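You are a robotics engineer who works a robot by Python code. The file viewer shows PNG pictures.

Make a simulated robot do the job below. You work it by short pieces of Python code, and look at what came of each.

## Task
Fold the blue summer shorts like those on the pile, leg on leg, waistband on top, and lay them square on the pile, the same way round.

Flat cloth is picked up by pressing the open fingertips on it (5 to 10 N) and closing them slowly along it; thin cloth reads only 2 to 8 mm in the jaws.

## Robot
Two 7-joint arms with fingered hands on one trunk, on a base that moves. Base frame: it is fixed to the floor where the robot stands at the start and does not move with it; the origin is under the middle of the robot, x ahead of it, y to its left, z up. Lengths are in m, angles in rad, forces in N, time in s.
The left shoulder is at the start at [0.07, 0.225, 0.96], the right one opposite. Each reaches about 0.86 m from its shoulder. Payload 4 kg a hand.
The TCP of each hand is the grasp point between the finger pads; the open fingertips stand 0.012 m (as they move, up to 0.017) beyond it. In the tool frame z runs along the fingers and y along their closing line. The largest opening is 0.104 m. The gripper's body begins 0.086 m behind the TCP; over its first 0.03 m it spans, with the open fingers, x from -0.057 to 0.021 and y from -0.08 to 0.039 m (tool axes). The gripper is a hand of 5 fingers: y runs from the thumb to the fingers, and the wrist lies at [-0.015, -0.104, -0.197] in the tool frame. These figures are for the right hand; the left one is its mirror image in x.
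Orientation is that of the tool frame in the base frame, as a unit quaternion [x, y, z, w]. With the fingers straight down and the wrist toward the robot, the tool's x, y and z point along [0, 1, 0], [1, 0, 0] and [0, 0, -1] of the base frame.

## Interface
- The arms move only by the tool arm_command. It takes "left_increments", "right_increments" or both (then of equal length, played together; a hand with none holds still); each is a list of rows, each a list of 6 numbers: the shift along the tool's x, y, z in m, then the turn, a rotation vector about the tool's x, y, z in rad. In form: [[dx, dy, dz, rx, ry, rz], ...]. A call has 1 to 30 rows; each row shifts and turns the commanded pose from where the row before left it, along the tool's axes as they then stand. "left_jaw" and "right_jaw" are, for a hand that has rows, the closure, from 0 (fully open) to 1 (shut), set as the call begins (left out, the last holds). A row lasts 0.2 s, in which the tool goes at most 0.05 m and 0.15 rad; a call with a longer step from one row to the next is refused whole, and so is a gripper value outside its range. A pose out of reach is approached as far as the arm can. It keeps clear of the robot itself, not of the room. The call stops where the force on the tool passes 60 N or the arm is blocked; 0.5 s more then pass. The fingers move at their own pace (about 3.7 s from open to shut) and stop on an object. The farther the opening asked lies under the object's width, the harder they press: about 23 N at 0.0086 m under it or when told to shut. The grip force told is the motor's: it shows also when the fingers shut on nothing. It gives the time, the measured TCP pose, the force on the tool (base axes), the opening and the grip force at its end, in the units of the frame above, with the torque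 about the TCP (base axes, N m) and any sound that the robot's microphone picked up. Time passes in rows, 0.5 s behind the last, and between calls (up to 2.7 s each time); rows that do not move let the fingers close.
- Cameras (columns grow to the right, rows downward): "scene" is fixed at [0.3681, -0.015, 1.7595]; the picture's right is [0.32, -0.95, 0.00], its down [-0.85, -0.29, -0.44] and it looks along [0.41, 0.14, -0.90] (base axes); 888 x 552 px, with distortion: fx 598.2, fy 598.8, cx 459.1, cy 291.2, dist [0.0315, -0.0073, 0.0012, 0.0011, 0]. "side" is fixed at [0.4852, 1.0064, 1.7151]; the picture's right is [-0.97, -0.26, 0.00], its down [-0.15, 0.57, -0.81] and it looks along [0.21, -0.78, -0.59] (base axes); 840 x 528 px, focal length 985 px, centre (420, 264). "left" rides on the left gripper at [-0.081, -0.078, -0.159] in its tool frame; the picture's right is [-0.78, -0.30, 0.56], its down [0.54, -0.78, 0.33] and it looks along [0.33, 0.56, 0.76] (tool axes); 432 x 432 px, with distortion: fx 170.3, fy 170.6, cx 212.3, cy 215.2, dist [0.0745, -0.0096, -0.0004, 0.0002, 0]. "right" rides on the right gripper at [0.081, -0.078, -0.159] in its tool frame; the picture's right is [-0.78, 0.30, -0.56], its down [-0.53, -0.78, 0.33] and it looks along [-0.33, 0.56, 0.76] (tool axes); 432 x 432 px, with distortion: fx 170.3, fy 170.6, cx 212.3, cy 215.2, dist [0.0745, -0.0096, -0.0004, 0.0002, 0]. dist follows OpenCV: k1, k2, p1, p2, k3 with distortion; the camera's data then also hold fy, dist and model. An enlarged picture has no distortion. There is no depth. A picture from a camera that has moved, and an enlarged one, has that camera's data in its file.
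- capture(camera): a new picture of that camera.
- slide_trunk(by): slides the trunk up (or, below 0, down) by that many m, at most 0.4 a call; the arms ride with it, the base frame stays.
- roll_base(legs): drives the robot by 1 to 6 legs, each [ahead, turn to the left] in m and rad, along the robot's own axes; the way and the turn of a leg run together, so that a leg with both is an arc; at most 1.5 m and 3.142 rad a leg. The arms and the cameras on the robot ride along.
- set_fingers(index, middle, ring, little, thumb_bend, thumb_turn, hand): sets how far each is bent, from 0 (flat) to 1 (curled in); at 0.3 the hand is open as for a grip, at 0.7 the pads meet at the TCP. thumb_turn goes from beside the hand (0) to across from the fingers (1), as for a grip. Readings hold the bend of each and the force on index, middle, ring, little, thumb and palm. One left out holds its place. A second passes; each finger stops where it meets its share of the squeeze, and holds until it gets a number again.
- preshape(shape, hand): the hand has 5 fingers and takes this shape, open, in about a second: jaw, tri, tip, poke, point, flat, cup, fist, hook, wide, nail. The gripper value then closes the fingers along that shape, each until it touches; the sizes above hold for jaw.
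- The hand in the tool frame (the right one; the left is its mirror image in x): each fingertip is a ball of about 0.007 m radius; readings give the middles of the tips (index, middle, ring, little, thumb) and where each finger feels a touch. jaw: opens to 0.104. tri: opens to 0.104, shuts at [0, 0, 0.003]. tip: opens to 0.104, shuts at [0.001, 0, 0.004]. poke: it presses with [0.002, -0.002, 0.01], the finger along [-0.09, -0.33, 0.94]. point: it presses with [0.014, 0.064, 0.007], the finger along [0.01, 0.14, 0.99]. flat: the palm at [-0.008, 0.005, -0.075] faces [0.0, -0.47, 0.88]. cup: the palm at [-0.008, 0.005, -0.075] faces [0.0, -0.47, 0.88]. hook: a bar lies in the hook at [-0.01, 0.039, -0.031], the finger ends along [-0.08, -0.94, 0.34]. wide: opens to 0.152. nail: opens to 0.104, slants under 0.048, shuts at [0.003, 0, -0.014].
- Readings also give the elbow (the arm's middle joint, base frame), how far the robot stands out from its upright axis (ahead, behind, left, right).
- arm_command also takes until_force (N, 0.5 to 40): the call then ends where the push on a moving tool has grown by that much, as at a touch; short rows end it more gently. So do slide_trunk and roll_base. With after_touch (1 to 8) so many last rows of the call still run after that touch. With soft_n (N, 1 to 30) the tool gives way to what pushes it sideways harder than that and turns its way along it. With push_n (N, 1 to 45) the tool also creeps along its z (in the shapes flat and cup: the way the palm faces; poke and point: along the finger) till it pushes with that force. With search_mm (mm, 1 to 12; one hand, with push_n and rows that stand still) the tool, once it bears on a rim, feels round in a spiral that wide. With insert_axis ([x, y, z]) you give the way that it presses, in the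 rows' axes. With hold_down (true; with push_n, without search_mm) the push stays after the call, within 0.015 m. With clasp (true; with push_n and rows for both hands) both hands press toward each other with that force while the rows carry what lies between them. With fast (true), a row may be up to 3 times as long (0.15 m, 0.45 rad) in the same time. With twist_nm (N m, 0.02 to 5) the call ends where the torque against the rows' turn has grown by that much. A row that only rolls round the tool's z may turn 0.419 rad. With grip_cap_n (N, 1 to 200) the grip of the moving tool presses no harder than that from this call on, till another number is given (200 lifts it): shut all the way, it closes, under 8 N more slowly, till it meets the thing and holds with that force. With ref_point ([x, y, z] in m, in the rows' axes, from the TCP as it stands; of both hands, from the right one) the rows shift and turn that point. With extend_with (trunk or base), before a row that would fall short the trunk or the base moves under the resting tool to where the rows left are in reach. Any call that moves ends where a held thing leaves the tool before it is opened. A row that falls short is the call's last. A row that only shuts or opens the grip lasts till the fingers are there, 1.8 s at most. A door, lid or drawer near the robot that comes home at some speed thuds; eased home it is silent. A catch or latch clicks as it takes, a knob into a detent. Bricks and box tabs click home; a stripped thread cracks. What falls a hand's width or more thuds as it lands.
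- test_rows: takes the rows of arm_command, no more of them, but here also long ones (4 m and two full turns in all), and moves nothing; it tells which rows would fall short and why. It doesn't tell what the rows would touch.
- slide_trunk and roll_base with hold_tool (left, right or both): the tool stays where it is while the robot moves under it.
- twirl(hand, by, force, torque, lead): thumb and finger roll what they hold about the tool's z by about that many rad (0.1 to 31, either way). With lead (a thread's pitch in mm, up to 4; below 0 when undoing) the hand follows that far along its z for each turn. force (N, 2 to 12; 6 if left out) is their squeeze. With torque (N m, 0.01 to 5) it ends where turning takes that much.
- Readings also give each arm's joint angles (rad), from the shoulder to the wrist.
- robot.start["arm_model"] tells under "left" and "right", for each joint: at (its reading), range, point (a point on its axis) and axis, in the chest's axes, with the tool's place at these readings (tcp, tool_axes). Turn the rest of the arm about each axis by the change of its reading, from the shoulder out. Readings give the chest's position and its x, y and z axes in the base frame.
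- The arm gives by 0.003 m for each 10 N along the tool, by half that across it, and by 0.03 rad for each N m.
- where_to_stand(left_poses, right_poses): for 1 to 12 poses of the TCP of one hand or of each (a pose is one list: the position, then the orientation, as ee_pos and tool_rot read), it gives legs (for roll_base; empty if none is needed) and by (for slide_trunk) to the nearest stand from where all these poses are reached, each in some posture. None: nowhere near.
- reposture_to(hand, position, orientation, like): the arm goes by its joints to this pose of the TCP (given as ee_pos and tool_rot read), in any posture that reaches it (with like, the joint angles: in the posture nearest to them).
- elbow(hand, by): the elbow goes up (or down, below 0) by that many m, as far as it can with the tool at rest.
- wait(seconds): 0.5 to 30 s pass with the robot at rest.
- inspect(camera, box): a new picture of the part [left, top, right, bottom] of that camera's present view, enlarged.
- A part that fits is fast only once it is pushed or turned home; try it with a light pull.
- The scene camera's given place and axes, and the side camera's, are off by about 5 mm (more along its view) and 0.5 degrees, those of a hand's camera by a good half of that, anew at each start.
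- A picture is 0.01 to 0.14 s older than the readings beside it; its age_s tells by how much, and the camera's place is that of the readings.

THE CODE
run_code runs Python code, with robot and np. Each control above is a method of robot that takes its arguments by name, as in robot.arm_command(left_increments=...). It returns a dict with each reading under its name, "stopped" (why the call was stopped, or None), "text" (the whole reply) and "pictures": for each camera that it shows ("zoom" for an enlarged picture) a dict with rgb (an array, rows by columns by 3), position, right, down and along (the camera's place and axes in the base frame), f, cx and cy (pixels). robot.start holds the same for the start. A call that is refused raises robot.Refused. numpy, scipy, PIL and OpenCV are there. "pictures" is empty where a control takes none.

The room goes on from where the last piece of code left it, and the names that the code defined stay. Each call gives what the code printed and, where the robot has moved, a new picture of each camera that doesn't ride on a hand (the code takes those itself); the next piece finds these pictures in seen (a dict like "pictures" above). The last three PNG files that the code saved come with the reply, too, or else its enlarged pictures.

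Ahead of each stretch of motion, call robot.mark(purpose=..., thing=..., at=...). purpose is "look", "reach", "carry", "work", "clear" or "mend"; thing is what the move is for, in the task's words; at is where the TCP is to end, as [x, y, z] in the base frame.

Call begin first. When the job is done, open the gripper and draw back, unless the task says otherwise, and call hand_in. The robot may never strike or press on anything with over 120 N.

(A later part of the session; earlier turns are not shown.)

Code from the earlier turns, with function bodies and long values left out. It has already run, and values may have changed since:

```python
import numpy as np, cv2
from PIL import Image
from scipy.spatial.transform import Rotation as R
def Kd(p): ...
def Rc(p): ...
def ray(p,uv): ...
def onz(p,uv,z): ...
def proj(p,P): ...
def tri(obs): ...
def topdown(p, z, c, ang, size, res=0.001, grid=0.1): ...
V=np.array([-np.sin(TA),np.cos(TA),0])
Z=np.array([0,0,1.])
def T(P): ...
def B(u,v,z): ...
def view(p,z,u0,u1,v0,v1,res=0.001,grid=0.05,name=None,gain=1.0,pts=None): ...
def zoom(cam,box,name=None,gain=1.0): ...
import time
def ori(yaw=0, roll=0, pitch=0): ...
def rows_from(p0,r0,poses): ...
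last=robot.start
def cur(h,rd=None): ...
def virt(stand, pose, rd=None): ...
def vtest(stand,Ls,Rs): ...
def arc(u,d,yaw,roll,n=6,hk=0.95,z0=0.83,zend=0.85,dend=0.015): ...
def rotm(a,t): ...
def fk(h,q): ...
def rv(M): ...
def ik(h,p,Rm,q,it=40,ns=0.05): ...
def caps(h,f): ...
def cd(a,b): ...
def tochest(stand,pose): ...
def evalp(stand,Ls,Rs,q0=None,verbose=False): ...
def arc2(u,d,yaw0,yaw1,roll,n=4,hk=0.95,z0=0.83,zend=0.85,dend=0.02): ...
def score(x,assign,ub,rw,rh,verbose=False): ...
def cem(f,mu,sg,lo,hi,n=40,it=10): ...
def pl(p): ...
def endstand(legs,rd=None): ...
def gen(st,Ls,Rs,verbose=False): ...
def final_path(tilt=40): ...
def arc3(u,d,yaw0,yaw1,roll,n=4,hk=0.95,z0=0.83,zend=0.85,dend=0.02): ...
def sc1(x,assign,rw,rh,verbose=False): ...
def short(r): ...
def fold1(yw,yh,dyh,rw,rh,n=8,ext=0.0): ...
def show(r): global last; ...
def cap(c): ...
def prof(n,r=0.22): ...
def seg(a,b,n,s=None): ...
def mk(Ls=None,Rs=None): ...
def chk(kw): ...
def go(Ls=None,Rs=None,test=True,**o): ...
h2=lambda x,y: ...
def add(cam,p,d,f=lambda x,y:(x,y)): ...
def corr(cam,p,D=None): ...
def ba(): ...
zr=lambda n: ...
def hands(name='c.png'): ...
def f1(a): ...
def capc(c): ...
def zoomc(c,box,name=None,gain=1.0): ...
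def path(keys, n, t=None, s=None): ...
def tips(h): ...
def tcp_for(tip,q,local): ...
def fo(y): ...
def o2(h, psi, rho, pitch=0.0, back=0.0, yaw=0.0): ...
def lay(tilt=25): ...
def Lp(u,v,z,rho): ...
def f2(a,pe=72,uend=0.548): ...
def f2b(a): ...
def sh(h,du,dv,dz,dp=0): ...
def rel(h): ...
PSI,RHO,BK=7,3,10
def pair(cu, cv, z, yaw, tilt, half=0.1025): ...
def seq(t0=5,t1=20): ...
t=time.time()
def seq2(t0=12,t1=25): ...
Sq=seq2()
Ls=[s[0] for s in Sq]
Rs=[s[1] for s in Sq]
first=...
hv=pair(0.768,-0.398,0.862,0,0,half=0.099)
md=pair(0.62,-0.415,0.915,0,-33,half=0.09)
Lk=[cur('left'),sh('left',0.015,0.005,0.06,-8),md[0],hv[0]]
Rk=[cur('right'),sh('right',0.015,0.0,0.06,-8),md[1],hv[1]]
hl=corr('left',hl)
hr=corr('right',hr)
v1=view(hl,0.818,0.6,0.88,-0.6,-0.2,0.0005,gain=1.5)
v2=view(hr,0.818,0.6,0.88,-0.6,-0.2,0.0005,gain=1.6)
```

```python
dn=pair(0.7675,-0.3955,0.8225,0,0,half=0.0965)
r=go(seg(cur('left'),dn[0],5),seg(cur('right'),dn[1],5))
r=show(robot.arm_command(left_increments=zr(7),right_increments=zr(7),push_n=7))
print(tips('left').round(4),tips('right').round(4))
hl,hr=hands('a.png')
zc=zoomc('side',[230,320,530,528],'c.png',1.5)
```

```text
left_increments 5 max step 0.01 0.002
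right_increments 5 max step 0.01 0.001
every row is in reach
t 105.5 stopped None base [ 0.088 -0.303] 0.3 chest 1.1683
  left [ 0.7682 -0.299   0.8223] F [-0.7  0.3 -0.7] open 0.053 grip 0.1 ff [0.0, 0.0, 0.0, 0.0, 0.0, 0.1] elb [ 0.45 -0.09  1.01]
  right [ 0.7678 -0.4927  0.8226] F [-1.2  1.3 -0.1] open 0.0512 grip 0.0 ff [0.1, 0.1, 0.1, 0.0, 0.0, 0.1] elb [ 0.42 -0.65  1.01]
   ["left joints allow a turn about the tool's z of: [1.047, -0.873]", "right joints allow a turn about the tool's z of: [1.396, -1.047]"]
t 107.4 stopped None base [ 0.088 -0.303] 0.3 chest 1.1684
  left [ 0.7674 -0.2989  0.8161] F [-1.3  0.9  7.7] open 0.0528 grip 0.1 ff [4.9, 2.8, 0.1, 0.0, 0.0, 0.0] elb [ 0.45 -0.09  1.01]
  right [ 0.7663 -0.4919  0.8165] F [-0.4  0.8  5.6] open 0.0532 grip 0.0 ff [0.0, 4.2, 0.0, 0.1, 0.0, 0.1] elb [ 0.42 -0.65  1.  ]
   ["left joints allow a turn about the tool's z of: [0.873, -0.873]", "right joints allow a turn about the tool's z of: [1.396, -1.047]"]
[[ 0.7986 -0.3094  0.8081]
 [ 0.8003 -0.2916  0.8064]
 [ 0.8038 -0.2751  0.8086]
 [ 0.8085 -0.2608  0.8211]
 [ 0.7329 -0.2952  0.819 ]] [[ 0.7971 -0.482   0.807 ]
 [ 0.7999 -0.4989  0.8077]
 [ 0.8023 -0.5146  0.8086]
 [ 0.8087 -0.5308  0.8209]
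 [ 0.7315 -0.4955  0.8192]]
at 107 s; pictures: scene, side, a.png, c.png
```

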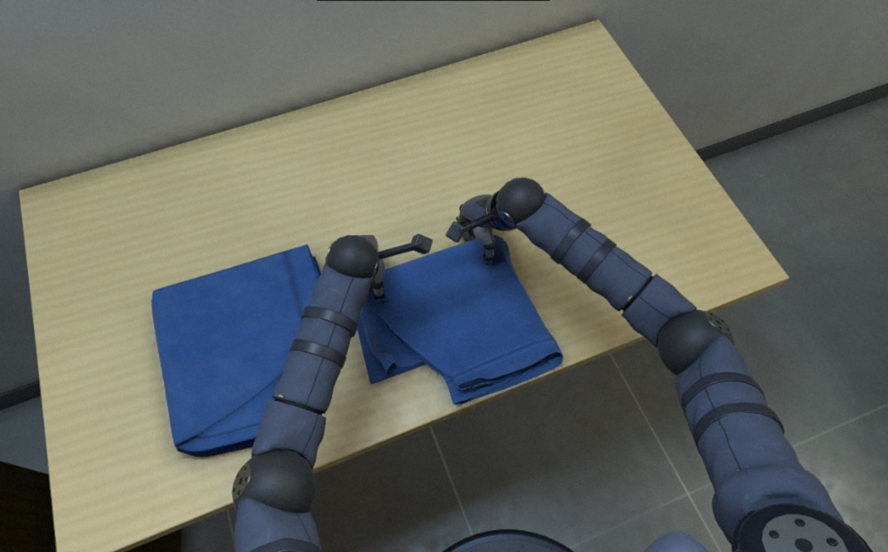

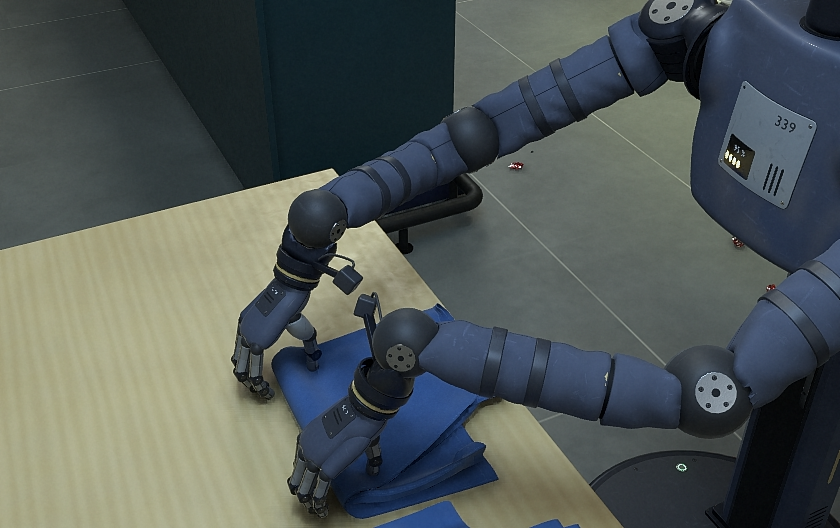

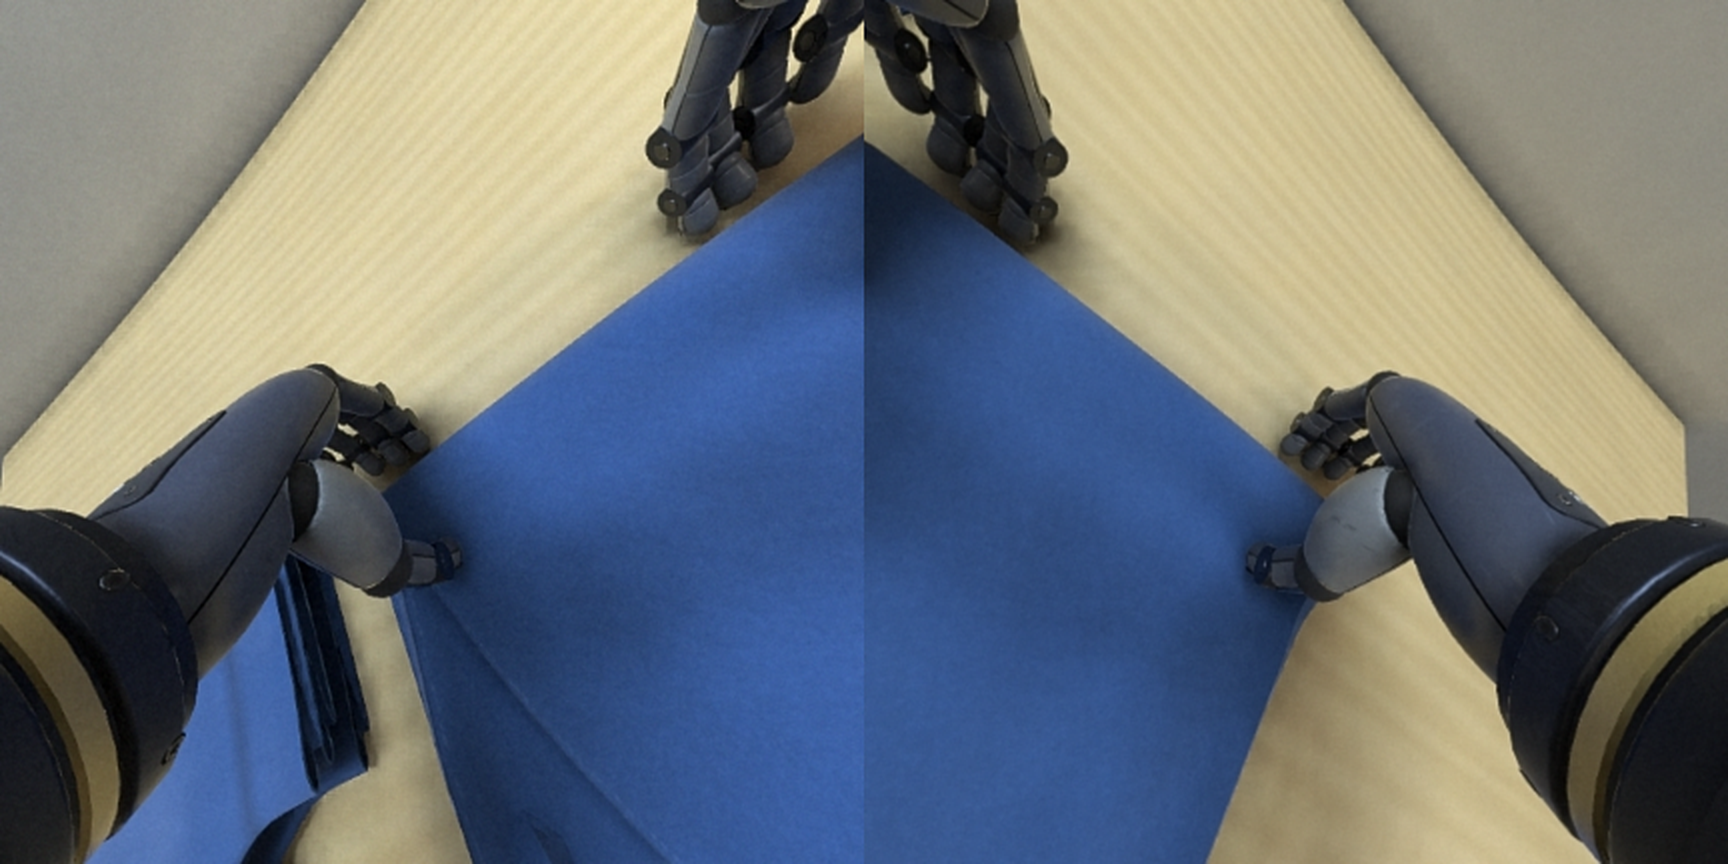

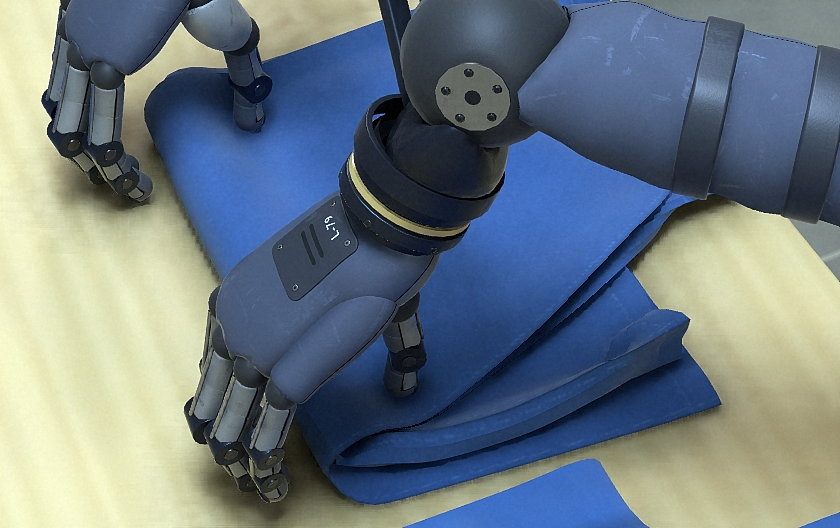

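```python
def closerows(h):
    q=cur(h)[1];d=-q.apply([0,1,0]);d[2]=0;d=d/np.linalg.norm(d)*0.0027
    return [[float(x) for x in np.r_[q.inv().apply(d),0,0,0]]]*8+zr(4)
r=show(robot.arm_command(left_increments=closerows('left'),right_increments=closerows('right'),push_n=7,left_jaw=1.0,right_jaw=1.0))
print(tips('left').round(4),tips('right').round(4))
hl,hr=hands('a.png')
zc=zoomc('side',[230,320,530,528],'c.png',1.6)
```

```text
t 110.3 stopped None base [ 0.088 -0.303] 0.3 chest 1.1684
  left [ 0.7446 -0.2977  0.8139] F [-1.2 -2.5  6.6] open 0.0072 grip 23.3 ff [0.1, 0.0, 0.0, 0.0, 0.0, 0.1] elb [ 0.44 -0.07  0.99]
  right [ 0.7446 -0.4924  0.8145] F [3.  2.5 6.2] open 0.0052 grip 23.3 ff [0.1, 0.1, 0.0, 0.0, 0.0, 0.1] elb [ 0.4  -0.67  0.99]
   ["left joints allow a turn about the tool's z of: [1.222, -1.047]", "right joints allow a turn about the tool's z of: [1.571, -1.222]"]
[[ 0.7517 -0.3041  0.8101]
 [ 0.7495 -0.2873  0.8082]
 [ 0.7512 -0.2703  0.8109]
 [ 0.7566 -0.2562  0.8231]
 [ 0.7326 -0.2985  0.8142]] [[ 0.7496 -0.4846  0.8107]
 [ 0.75   -0.5039  0.8087]
 [ 0.7513 -0.5196  0.8121]
 [ 0.7542 -0.5343  0.8231]
 [ 0.7315 -0.4928  0.8153]]
at 111 s; pictures: scene, side, a.png, c.png
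```

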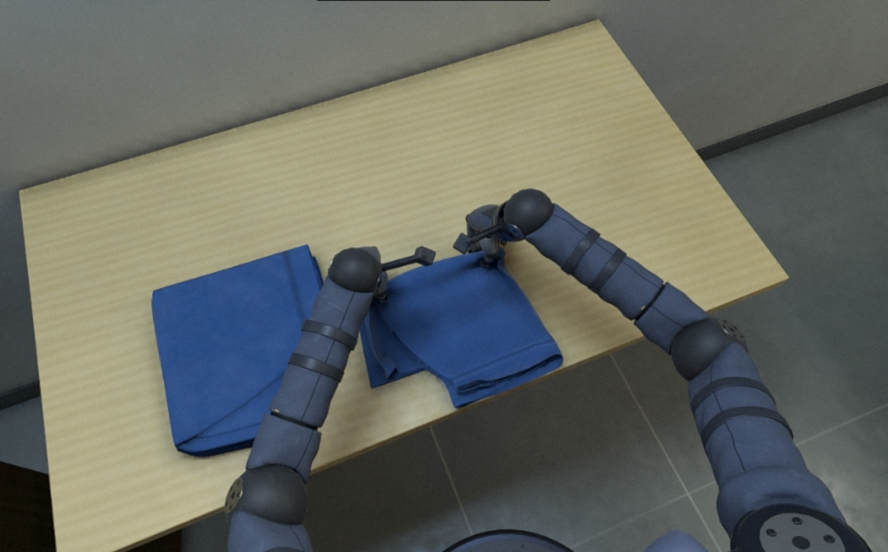

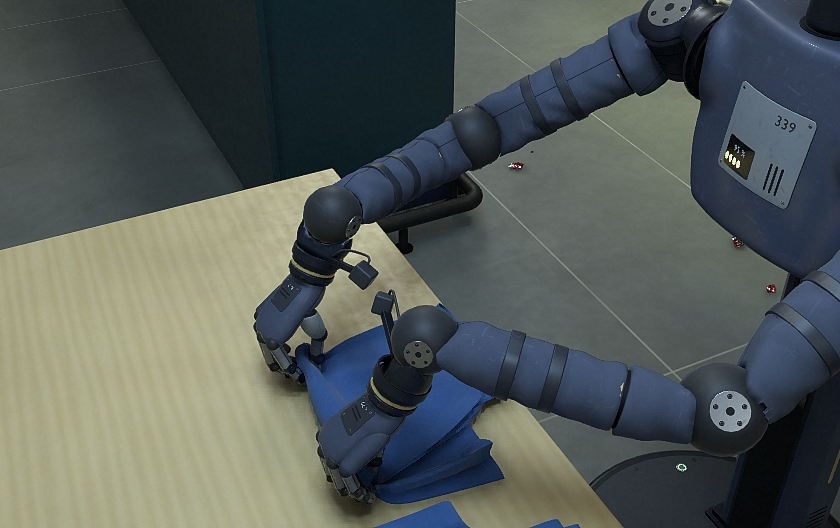

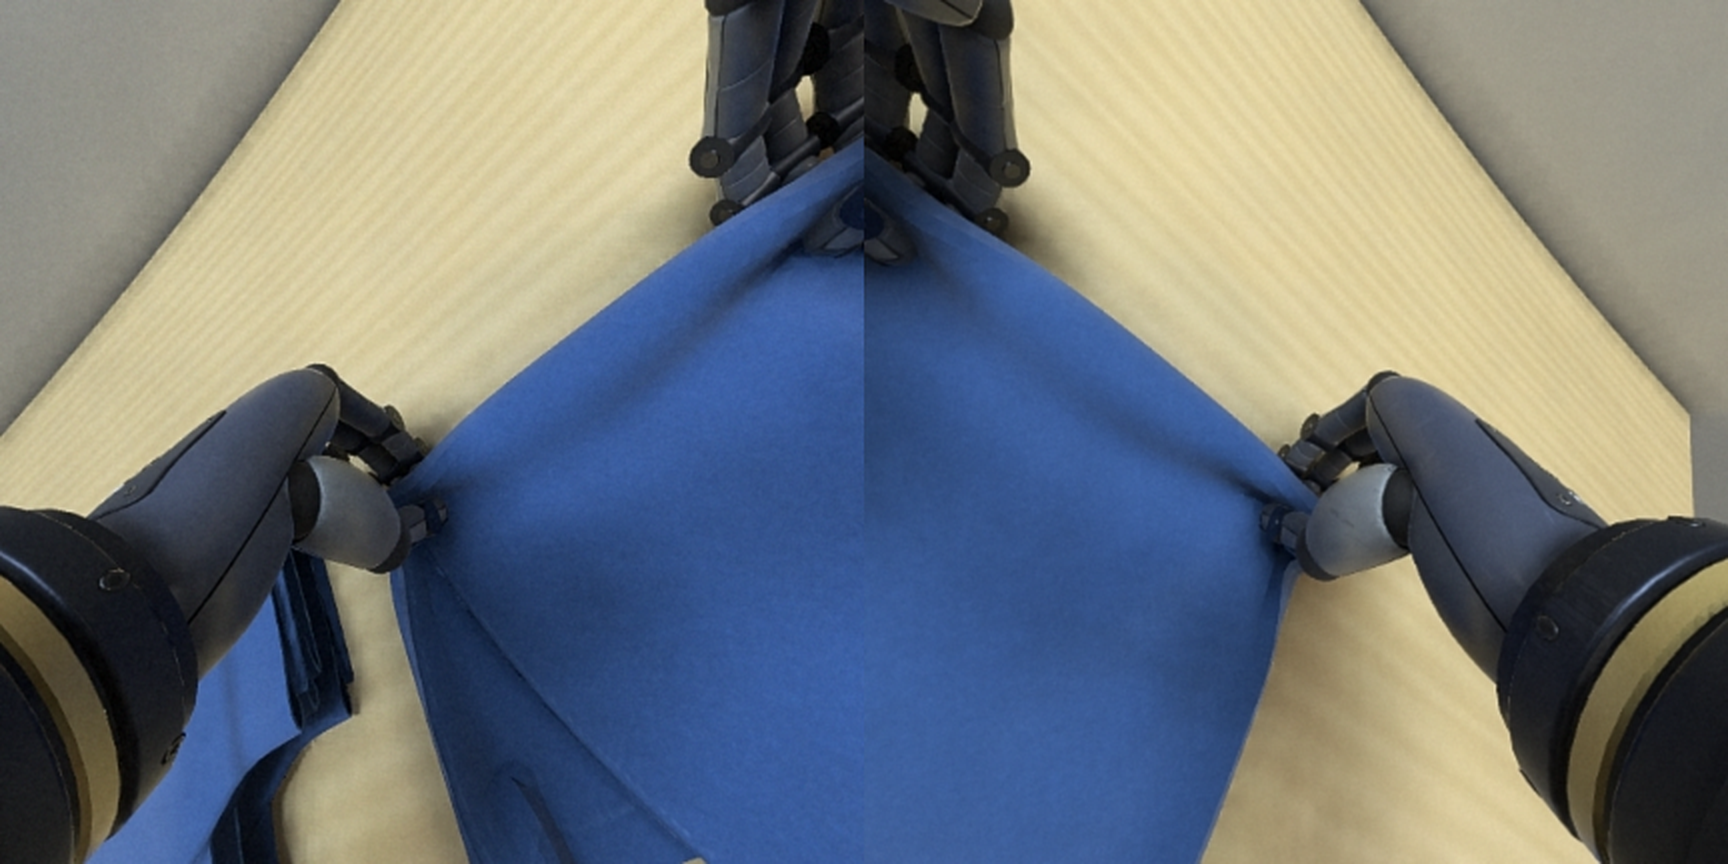

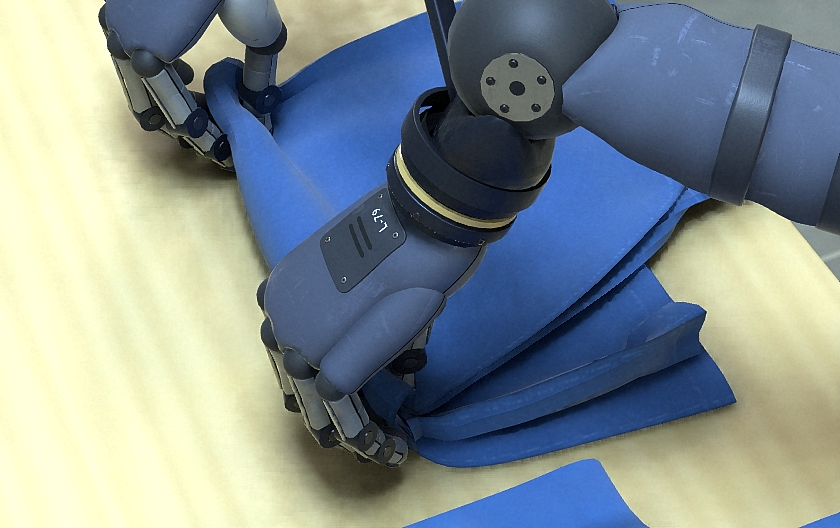

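```python
HF=0.0965
robot.mark(purpose='carry',thing='folded blue summer shorts to the pile',at=B(0.74,0.04,0.87).tolist())
ks=[pair(0.725,-0.395,0.885,0,0,HF),pair(0.685,-0.395,1.0,2,0,HF),pair(0.675,-0.39,1.085,10,0,HF),pair(0.685,-0.38,1.125,25,0,HF)]
Lk=[cur('left')]+[k[0] for k in ks];Rk=[cur('right')]+[k[1] for k in ks]
tk=[0,0.075,0.2,0.3,0.37]
r=go(path(Lk,18,tk),path(Rk,18,tk))
hl,hr=hands('a.png')
zc=zoomc('side',[200,150,620,450],'c.png',1.6)
```

```text
left_increments 18 max step 0.025 0.092
right_increments 18 max step 0.025 0.092
every row is in reach
t 116.0 stopped None base [ 0.088 -0.303] 0.3 chest 1.1692
  left [ 0.644  -0.2907  1.1204] F [ 1.4  0.2 -1.7] open 0.0012 grip 23.2 ff [0.0, 0.0, 0.0, 0.1, 0.0, 0.0] elb [ 0.48 -0.01  1.22]
  right [ 0.7261 -0.4686  1.1203] F [-1.1  1.2 -1.7] open 0.0 grip 22.5 ff [0.1, 0.0, 0.0, 0.0, 0.0, 0.0] elb [ 0.47 -0.65  1.14]
   ["left joints allow a turn about the tool's z of: [2.618, -1.396]", "right joints allow a turn about the tool's z of: [2.094, -1.047]"]
at 117 s; pictures: scene, side, a.png, c.png
```

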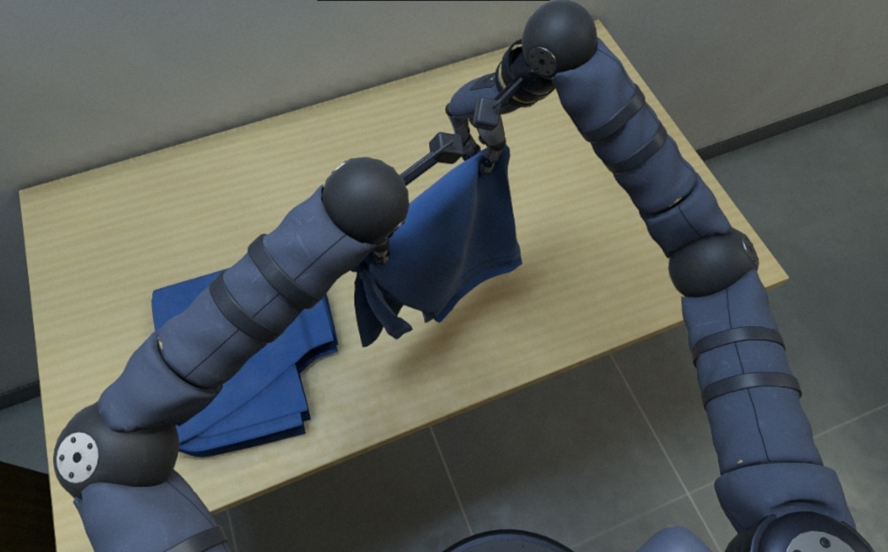

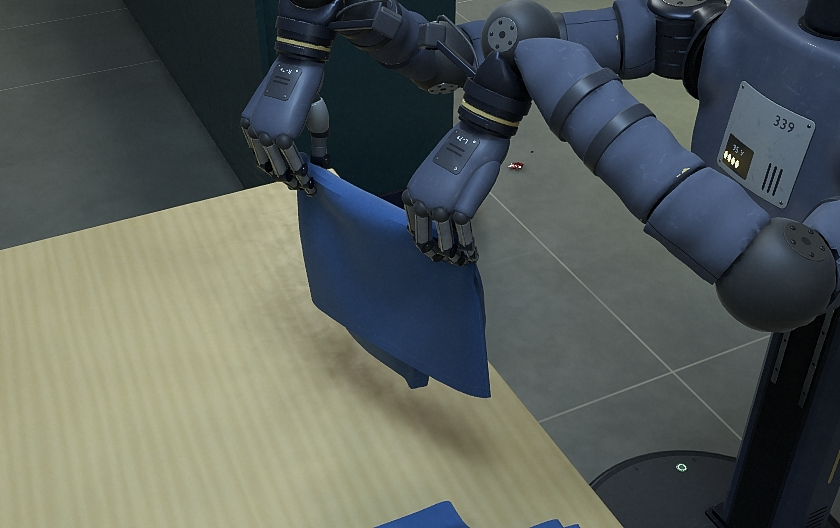

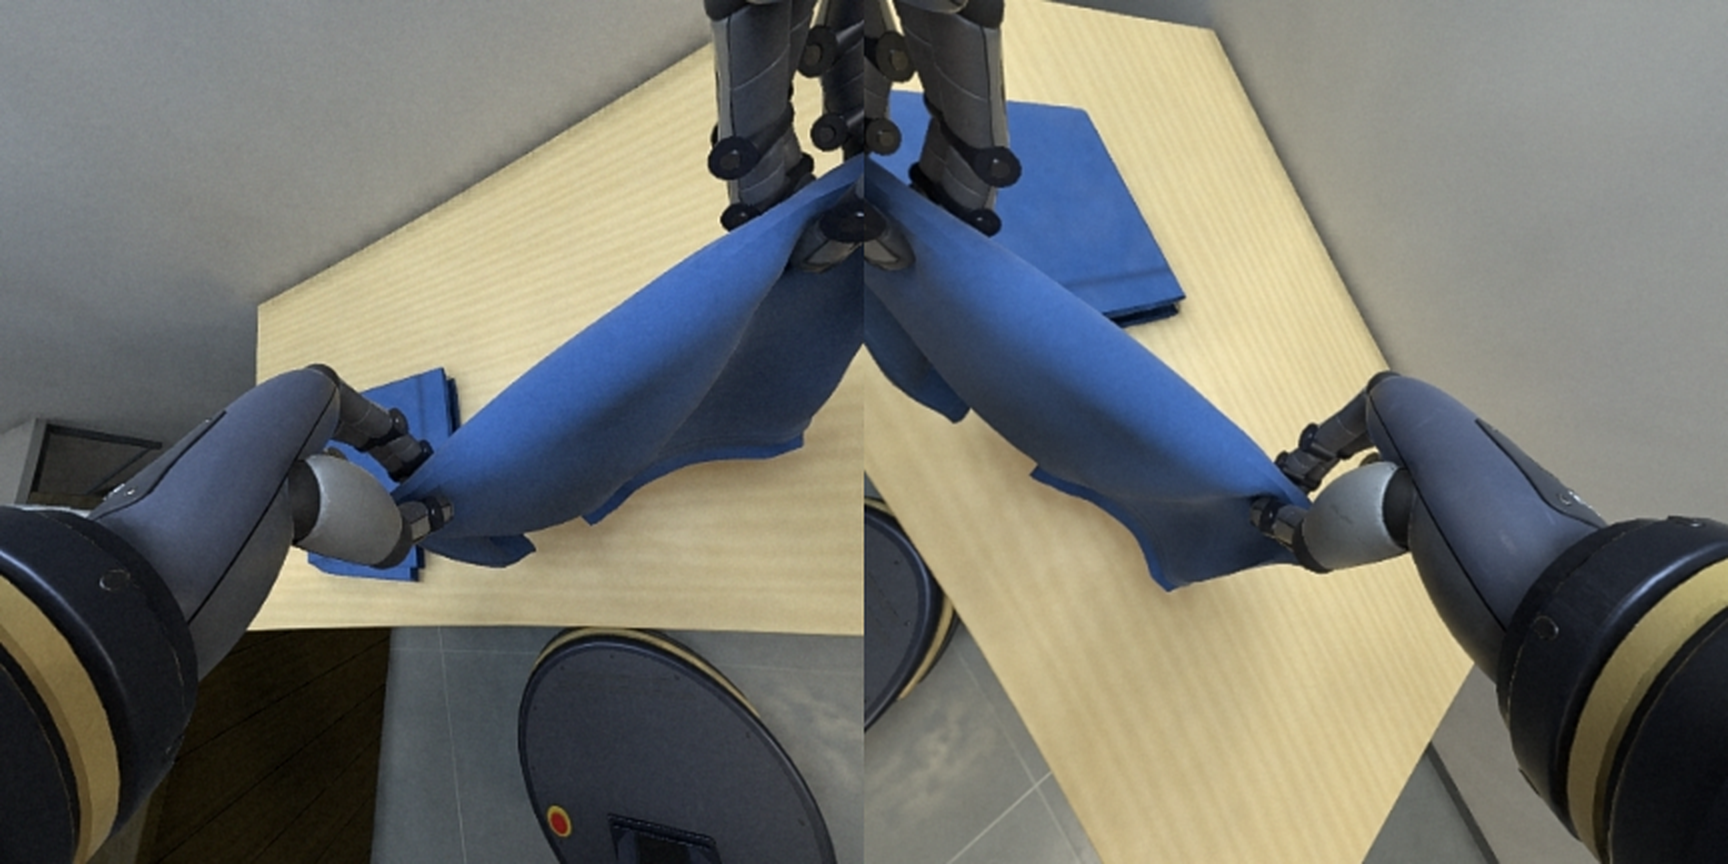

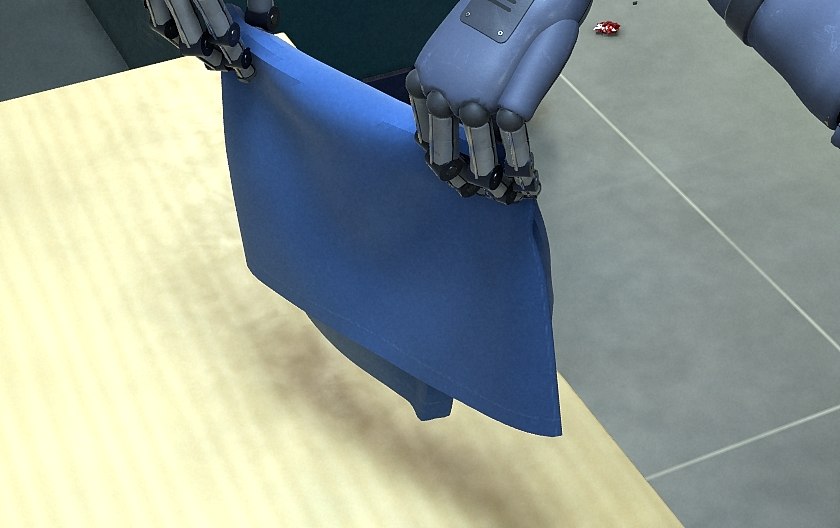

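```python
zs=zoomc('scene',[330,130,560,360],'a.png',2.0)
scn=capc('scene');sdn=capc('side');hl=corr('left',hl);hr=corr('right',hr)
for n,o in dict(hem_outer_low=[(scn,(362,346)),(sdn,(490,397))],waist_outer=[(sdn,(412,388)),(hl,h2(592,524)),(hr,h2(1031,475))],waist_centre=[(scn,(521,264)),(hl,h2(803,447)),(hr,h2(1169,591))],hem_outer_up=[(scn,(396,338)),(hl,h2(502,567)),(hr,h2(962,422))]).items():
    X,e=tri(o);print(n,T(X).round(3),e)
def seq2(t0=12,t1=25,cu=0.735):
    return [pair(0.715,-0.31,1.13,60,t0/2,HF),pair(cu,-0.24,1.115,90,t0,HF),pair(cu,-0.17,1.055,90,t0+3,HF),pair(cu,-0.1,0.99,90,(t0+t1)/2,HF),pair(cu,-0.02,0.925,90,t1-2,HF),pair(cu,0.045,0.865,90,t1,HF),pair(cu,0.085,0.885,90,t1,HF),pair(cu-0.03,0.07,0.96,90,t1-10,HF)]
Sq=seq2();Ls=[s[0] for s in Sq];Rs=[s[1] for s in Sq]
for legs in ([[0.27,0.3],[0,0.3]],[[0.28,0.3],[0,0.25]],[[0.28,0.38],[0,0.17]],[[0.285,0.5]],[[0.28,0.3],[0,0.35]],[[0.265,0.38],[0,0.25]]):
    es=endstand(legs);st=(es[0],es[1],es[2],1.169);e1=endstand(legs[:1])
    mid=(e1[0],e1[1],e1[2],1.169)
    kwL=[virt(mid,cur('left')),virt(st,cur('left'))]+[virt(st,p) for p in Ls]
    kwR=[virt(mid,cur('right')),virt(st,cur('right'))]+[virt(st,p) for p in Rs]
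    print(legs,np.array(es),round(gen(st,Ls,Rs),3),short(robot.test_rows(**mk(kwL,kwR)))[:330])
```

```text
hem_outer_low [ 0.611 -0.235  0.937] [0.0006, 0.0006]
waist_outer [ 0.624 -0.36   0.853] [0.023, 0.0092, 0.0142]
waist_centre [ 0.661 -0.52   0.908] [0.0029, 0.0023, 0.0033]
hem_outer_up [ 0.595 -0.29   0.944] [0.0075, 0.0171, 0.0198]
[[0.27, 0.3], [0, 0.3]] [ 0.354 -0.262 34.6  ] 0.004 every row is in reach
[[0.28, 0.3], [0, 0.25]] [ 0.364 -0.26  31.8  ] 0.001 every row is in reach
[[0.28, 0.38], [0, 0.17]] [ 0.361 -0.249 31.8  ] 0.002 every row is in reach
[[0.285, 0.5]] [ 0.361 -0.232 28.9  ] 0.011 every row is in reach
[[0.28, 0.3], [0, 0.35]] [ 0.364 -0.26  37.5  ] 0.002 every row is in reach
[[0.265, 0.38], [0, 0.25]] [ 0.347 -0.252 36.3  ] 0.0 left hand would fall short: row 2, 3 (row 2: the arm would meet the robot's body; short by 0.012 m and 0.035 rad; another posture of the arm reaches the last pose; with e
at 120 s; pictures: scene, side, a.png
```

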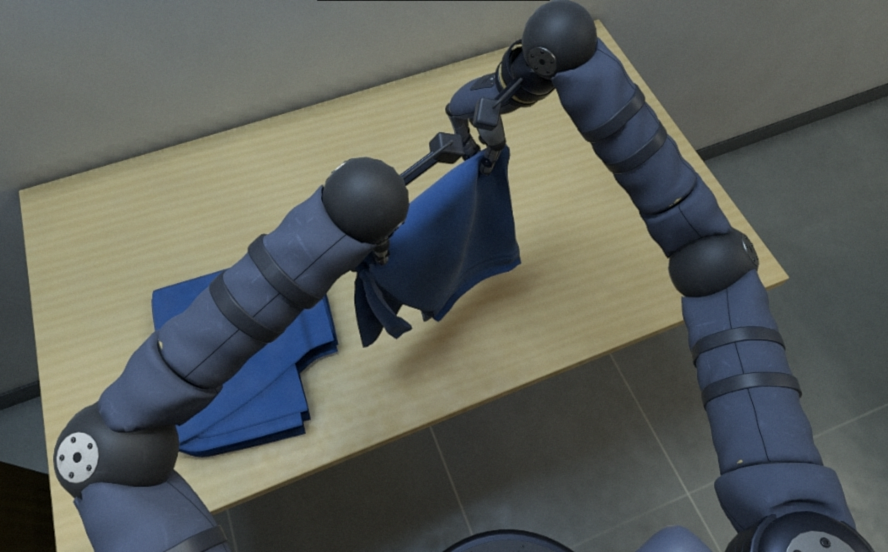

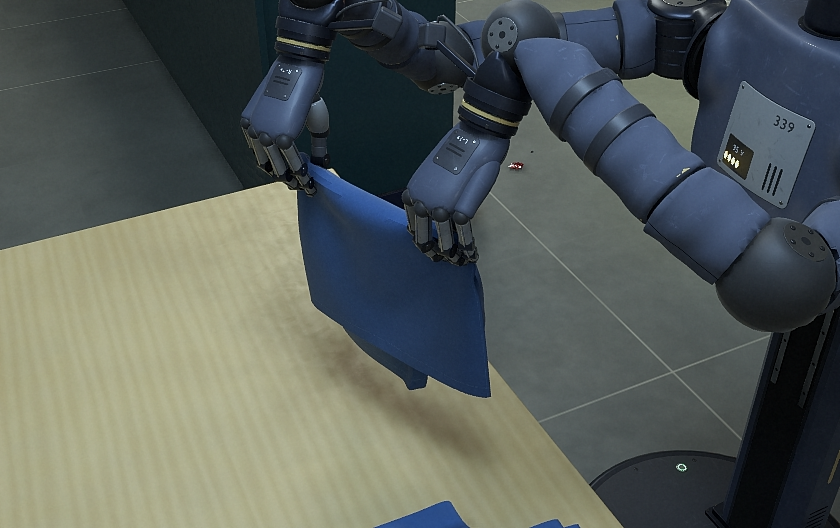

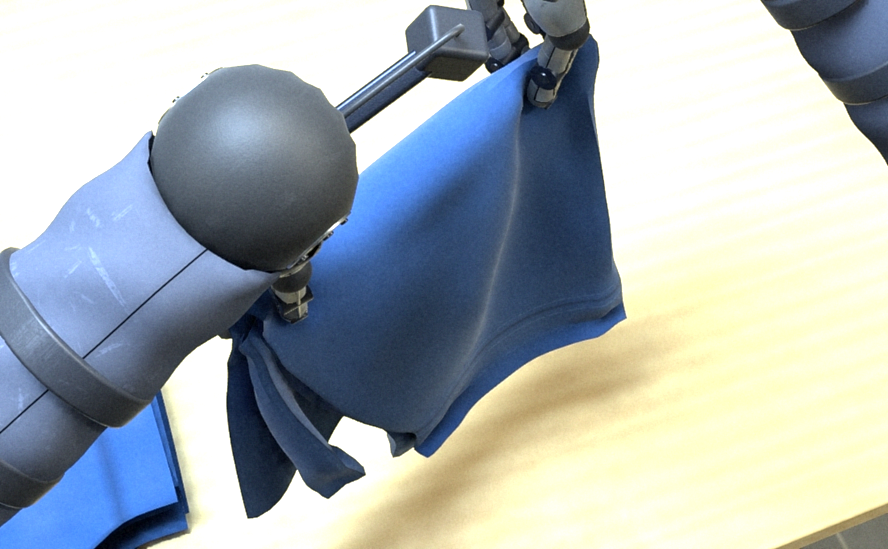

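```python
show(robot.roll_base(legs=[[0.28,0.38],[0,0.17]],hold_tool='both'))
YP=88.4;CU=0.737
k1=[pair(0.715,-0.31,1.13,60,6,HF),pair(CU-0.008,-0.235,1.122,YP,12,HF)]
Lk=[cur('left')]+[k[0] for k in k1];Rk=[cur('right')]+[k[1] for k in k1]
r=go(path(Lk,14,[0,0.52,1]),path(Rk,14,[0,0.52,1]))
hl,hr=hands('a.png');hl=corr('left',hl);hr=corr('right',hr)
scn=capc('scene');sdn=capc('side')
```

```text
t 128.8 stopped None base [ 0.364 -0.252] 29.8 chest 1.1688
  left [ 0.6436 -0.291   1.1207] F [-0.3  1.3 -2.1] open 0.0012 grip 22.5 ff [0.1, 0.0, 0.0, 0.1, 0.0, 0.0] elb [0.63 0.01 1.26]
  right [ 0.7257 -0.4686  1.121 ] F [-1.5  0.7 -2. ] open 0.0 grip 22.7 ff [0.0, 0.1, 0.0, 0.0, 0.0, 0.0] elb [ 0.63 -0.72  1.1 ]
   ['cut short: leg 2']
left_increments 14 max step 0.006 0.103
right_increments 14 max step 0.023 0.104
every row is in reach
t 132.2 stopped None base [ 0.364 -0.252] 29.8 chest 1.1684
  left [ 0.6323 -0.2315  1.1221] F [ 0.2 -1.8 -0.1] open 0.001 grip 22.9 ff [0.0, 0.0, 0.1, 0.0, 0.0, 0.0] elb [0.51 0.04 1.43]
  right [ 0.8254 -0.2372  1.1218] F [-0.7  0.4 -3. ] open 0.0 grip 22.8 ff [0.1, 0.0, 0.1, 0.0, 0.0, 0.0] elb [ 0.8  -0.56  1.3 ]
   ["left joints allow a turn about the tool's z of: [2.269, -0.698]", "right joints allow a turn about the tool's z of: [1.92, -1.396]"]
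at 133 s; pictures: scene, side, a.png
```

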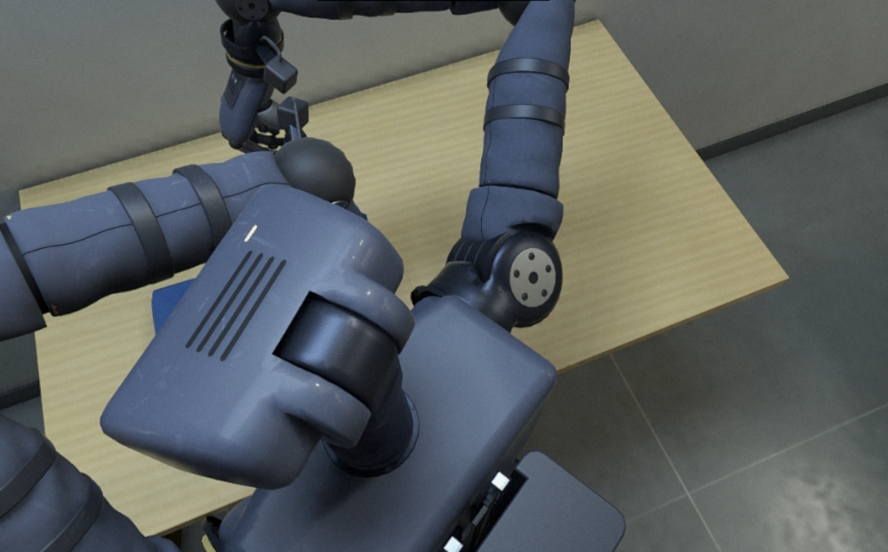

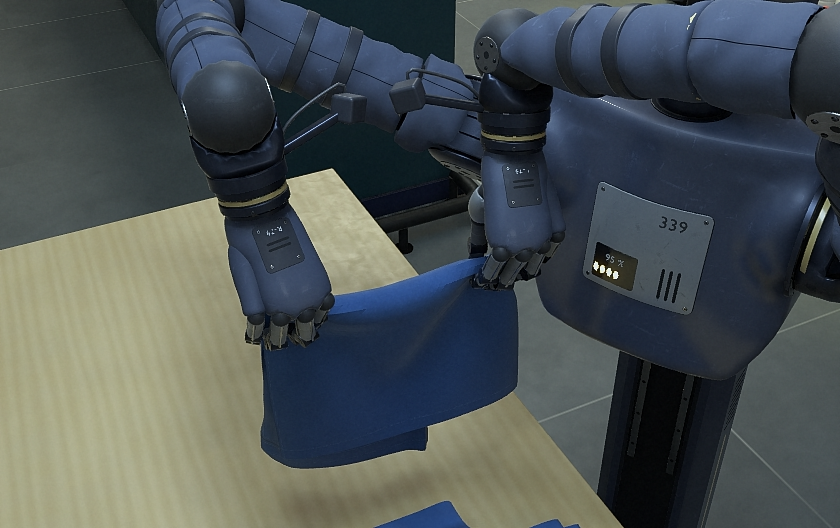

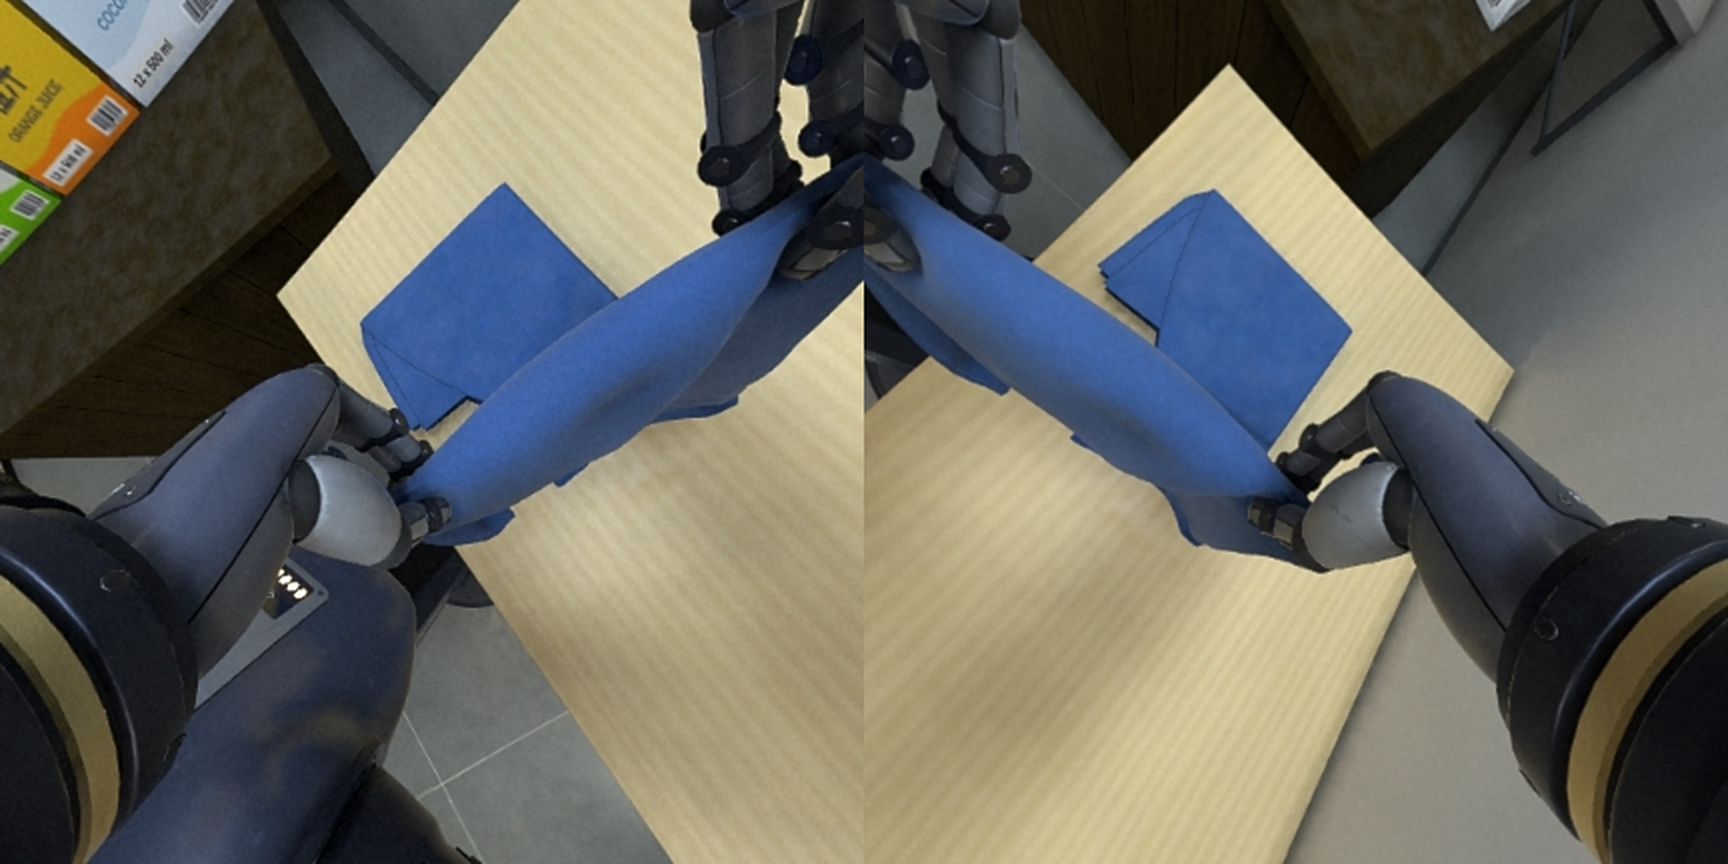

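```python
for n,o in dict(waist_outer=[(sdn,(425,448)),(hl,h2(558,484)),(hr,h2(1072,438))],waist_centre=[(hl,h2(737,403)),(hr,h2(1197,545))],hem_outer_up=[(hl,h2(513,514)),(hr,h2(1006,392))],
   pile_fl=[(hl,h2(505,183)),(hr,h2(1352,331)),(scn,(153,291))],pile_nl=[(hl,h2(362,322)),(hr,h2(1213,189))]).items():
    X,e=tri(o);print(n,T(X).round(3),e)
for uv in [(516,388),(400,425),(290,467),(262,452)]:
    print(uv,[T(onz(sdn,uv,z)).round(3).tolist() for z in (0.92,0.94,0.96)])
zc=zoomc('side',[220,230,560,500],'c.png',1.8)
def laykeys():
    return [pair(CU-0.006,-0.18,1.102,YP,14,HF),pair(CU-0.004,-0.12,1.035,YP,17,HF),pair(CU-0.002,-0.04,0.958,YP,22,HF),pair(CU,0.052,0.868,YP,28,HF)]
ks=laykeys()+[pair(CU,0.095,0.872,YP,28,HF),pair(CU-0.02,0.09,0.95,YP,20,HF)]
print(short(robot.test_rows(**mk([k[0] for k in ks],[k[1] for k in ks]))))
```

```text
waist_outer [ 0.67  -0.294  0.827] [0.0066, 0.0076, 0.0036]
waist_centre [ 0.854 -0.319  0.887] [0.0005, 0.0005]
hem_outer_up [ 0.63  -0.282  0.945] [0.0005, 0.0005]
pile_fl [0.877 0.064 0.839] [0.0018, 0.0008, 0.0024]
pile_nl [0.609 0.061 0.856] [0.0002, 0.0002]
(516, 388) [[0.568, -0.251, 0.92], [0.579, -0.233, 0.94], [0.591, -0.216, 0.96]]
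(400, 425) [[0.712, -0.256, 0.92], [0.72, -0.238, 0.94], [0.728, -0.22, 0.96]]
(290, 467) [[0.842, -0.251, 0.92], [0.847, -0.233, 0.94], [0.852, -0.216, 0.96]]
(262, 452) [[0.862, -0.284, 0.92], [0.866, -0.265, 0.94], [0.871, -0.247, 0.96]]
right hand would fall short: row 3, 4, 5, 6 (row 3: joint 1, 2 at its end (1 is at the shoulder); short by 0.099 m and 0.07 rad; another posture of the arm reaches the la
at 133 s; pictures: scene, side, c.png
```

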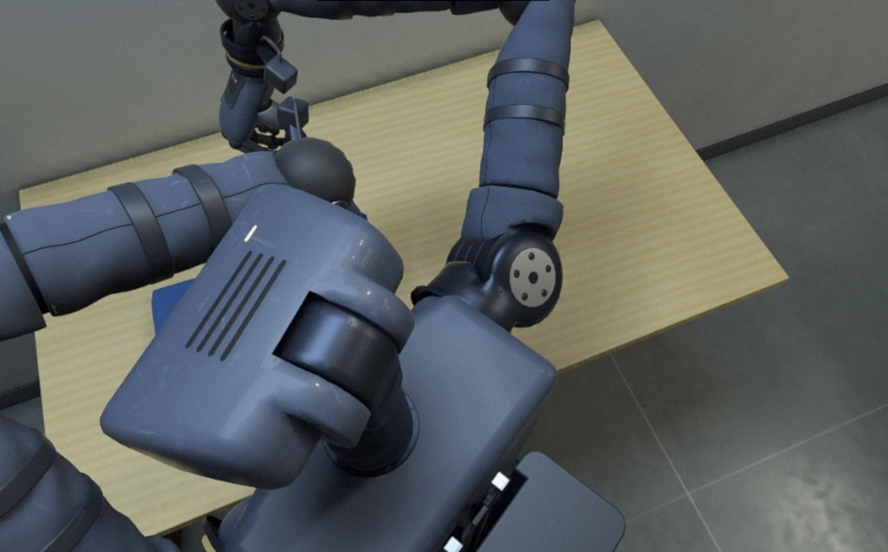

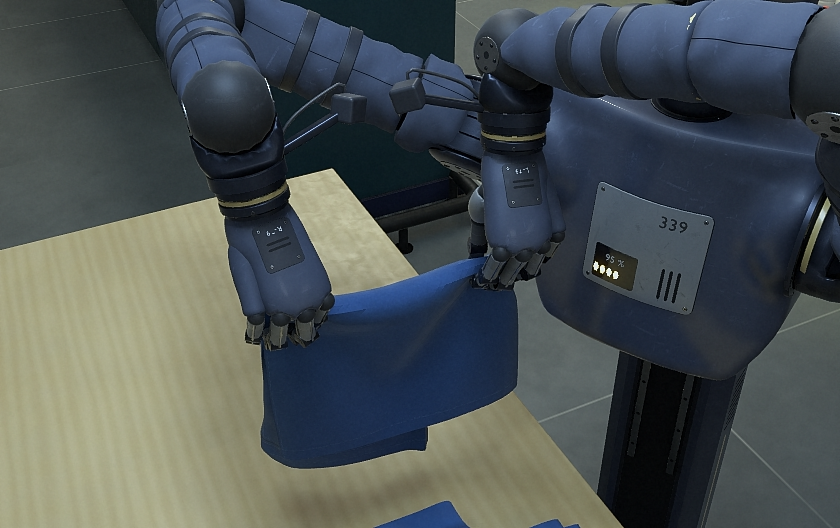

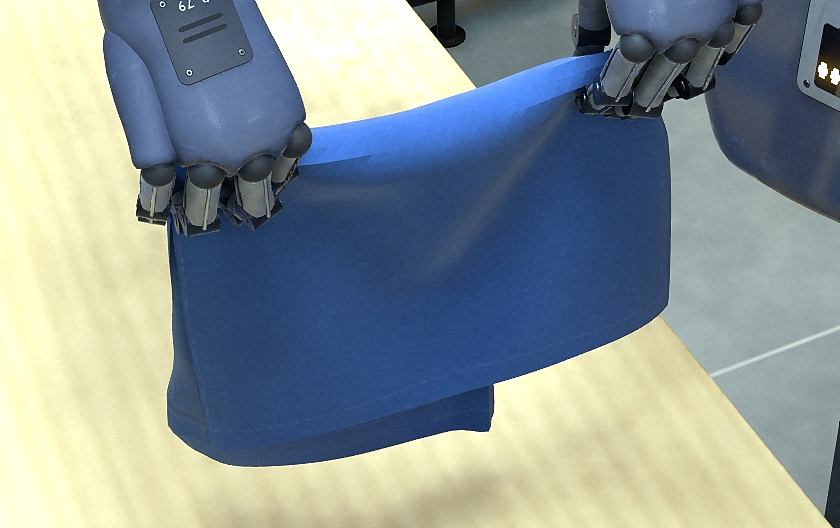

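```python
print(last['left_joint angles'],last['right_joint angles'])
print('waist outer by hands',T(tri([(hl,h2(558,484)),(hr,h2(1072,438))])[0]).round(3))
print([T(onz(sdn,(425,448),z)).round(3).tolist() for z in (0.85,0.87,0.89)])
ks=laykeys()
Lk=[cur('left')]+[k[0] for k in ks];Rk=[cur('right')]+[k[1] for k in ks]
tk=np.r_[0,np.cumsum([np.linalg.norm(a[0]-b[0]) for a,b in zip(Lk[1:],Lk[:-1])])]
for n in (12,20,28):
    r=robot.test_rows(**mk(path(Lk,n,tk),path(Rk,n,tk)));print(n,r['text'].split('\n')[0])
```

```text
[2.48, -0.089, -1.574, 1.892, 2.272, -1.464, 2.798] [-0.829, 2.182, 1.206, 1.927, 2.164, -1.433, -0.202]
waist outer by hands [ 0.681 -0.289  0.894]
[[0.674, -0.271, 0.85], [0.682, -0.254, 0.87], [0.69, -0.238, 0.89]]
12 right hand would fall short: row 6, 7, 8, 9, 10, 11, 12 (row 6: joint 1, 2 at its end (1 is at the shoulder); short by 0.034 m and 0.035 rad; another posture of the arm reaches the last pose; with extend_with the robot looks for a place from which the rows are in reach)
20 right hand would fall short: row 9, 10, 11, 12, 13, 14, 15, 16, 17, 18, 19, 20 (row 9: joint 1, 2 at its end (1 is at the shoulder); short by 0.01 m and 0.017 rad; another posture of the arm reaches the last pose; with extend_with the robot looks for a place from which the rows are in reach)
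28 right hand would fall short: row 13, 14, 15, 16, 17, 18, 19, 20, 21, 22, 23, 24, 25, 26, 27 (row 13: joint 1, 2 at its end (1 is at the shoulder); short by 0.017 m and 0.017 rad; another posture of the arm reaches the last pose; with extend_with the robot looks for a place from which the rows are in reach)
at 133 s; pictures: scene, side
```

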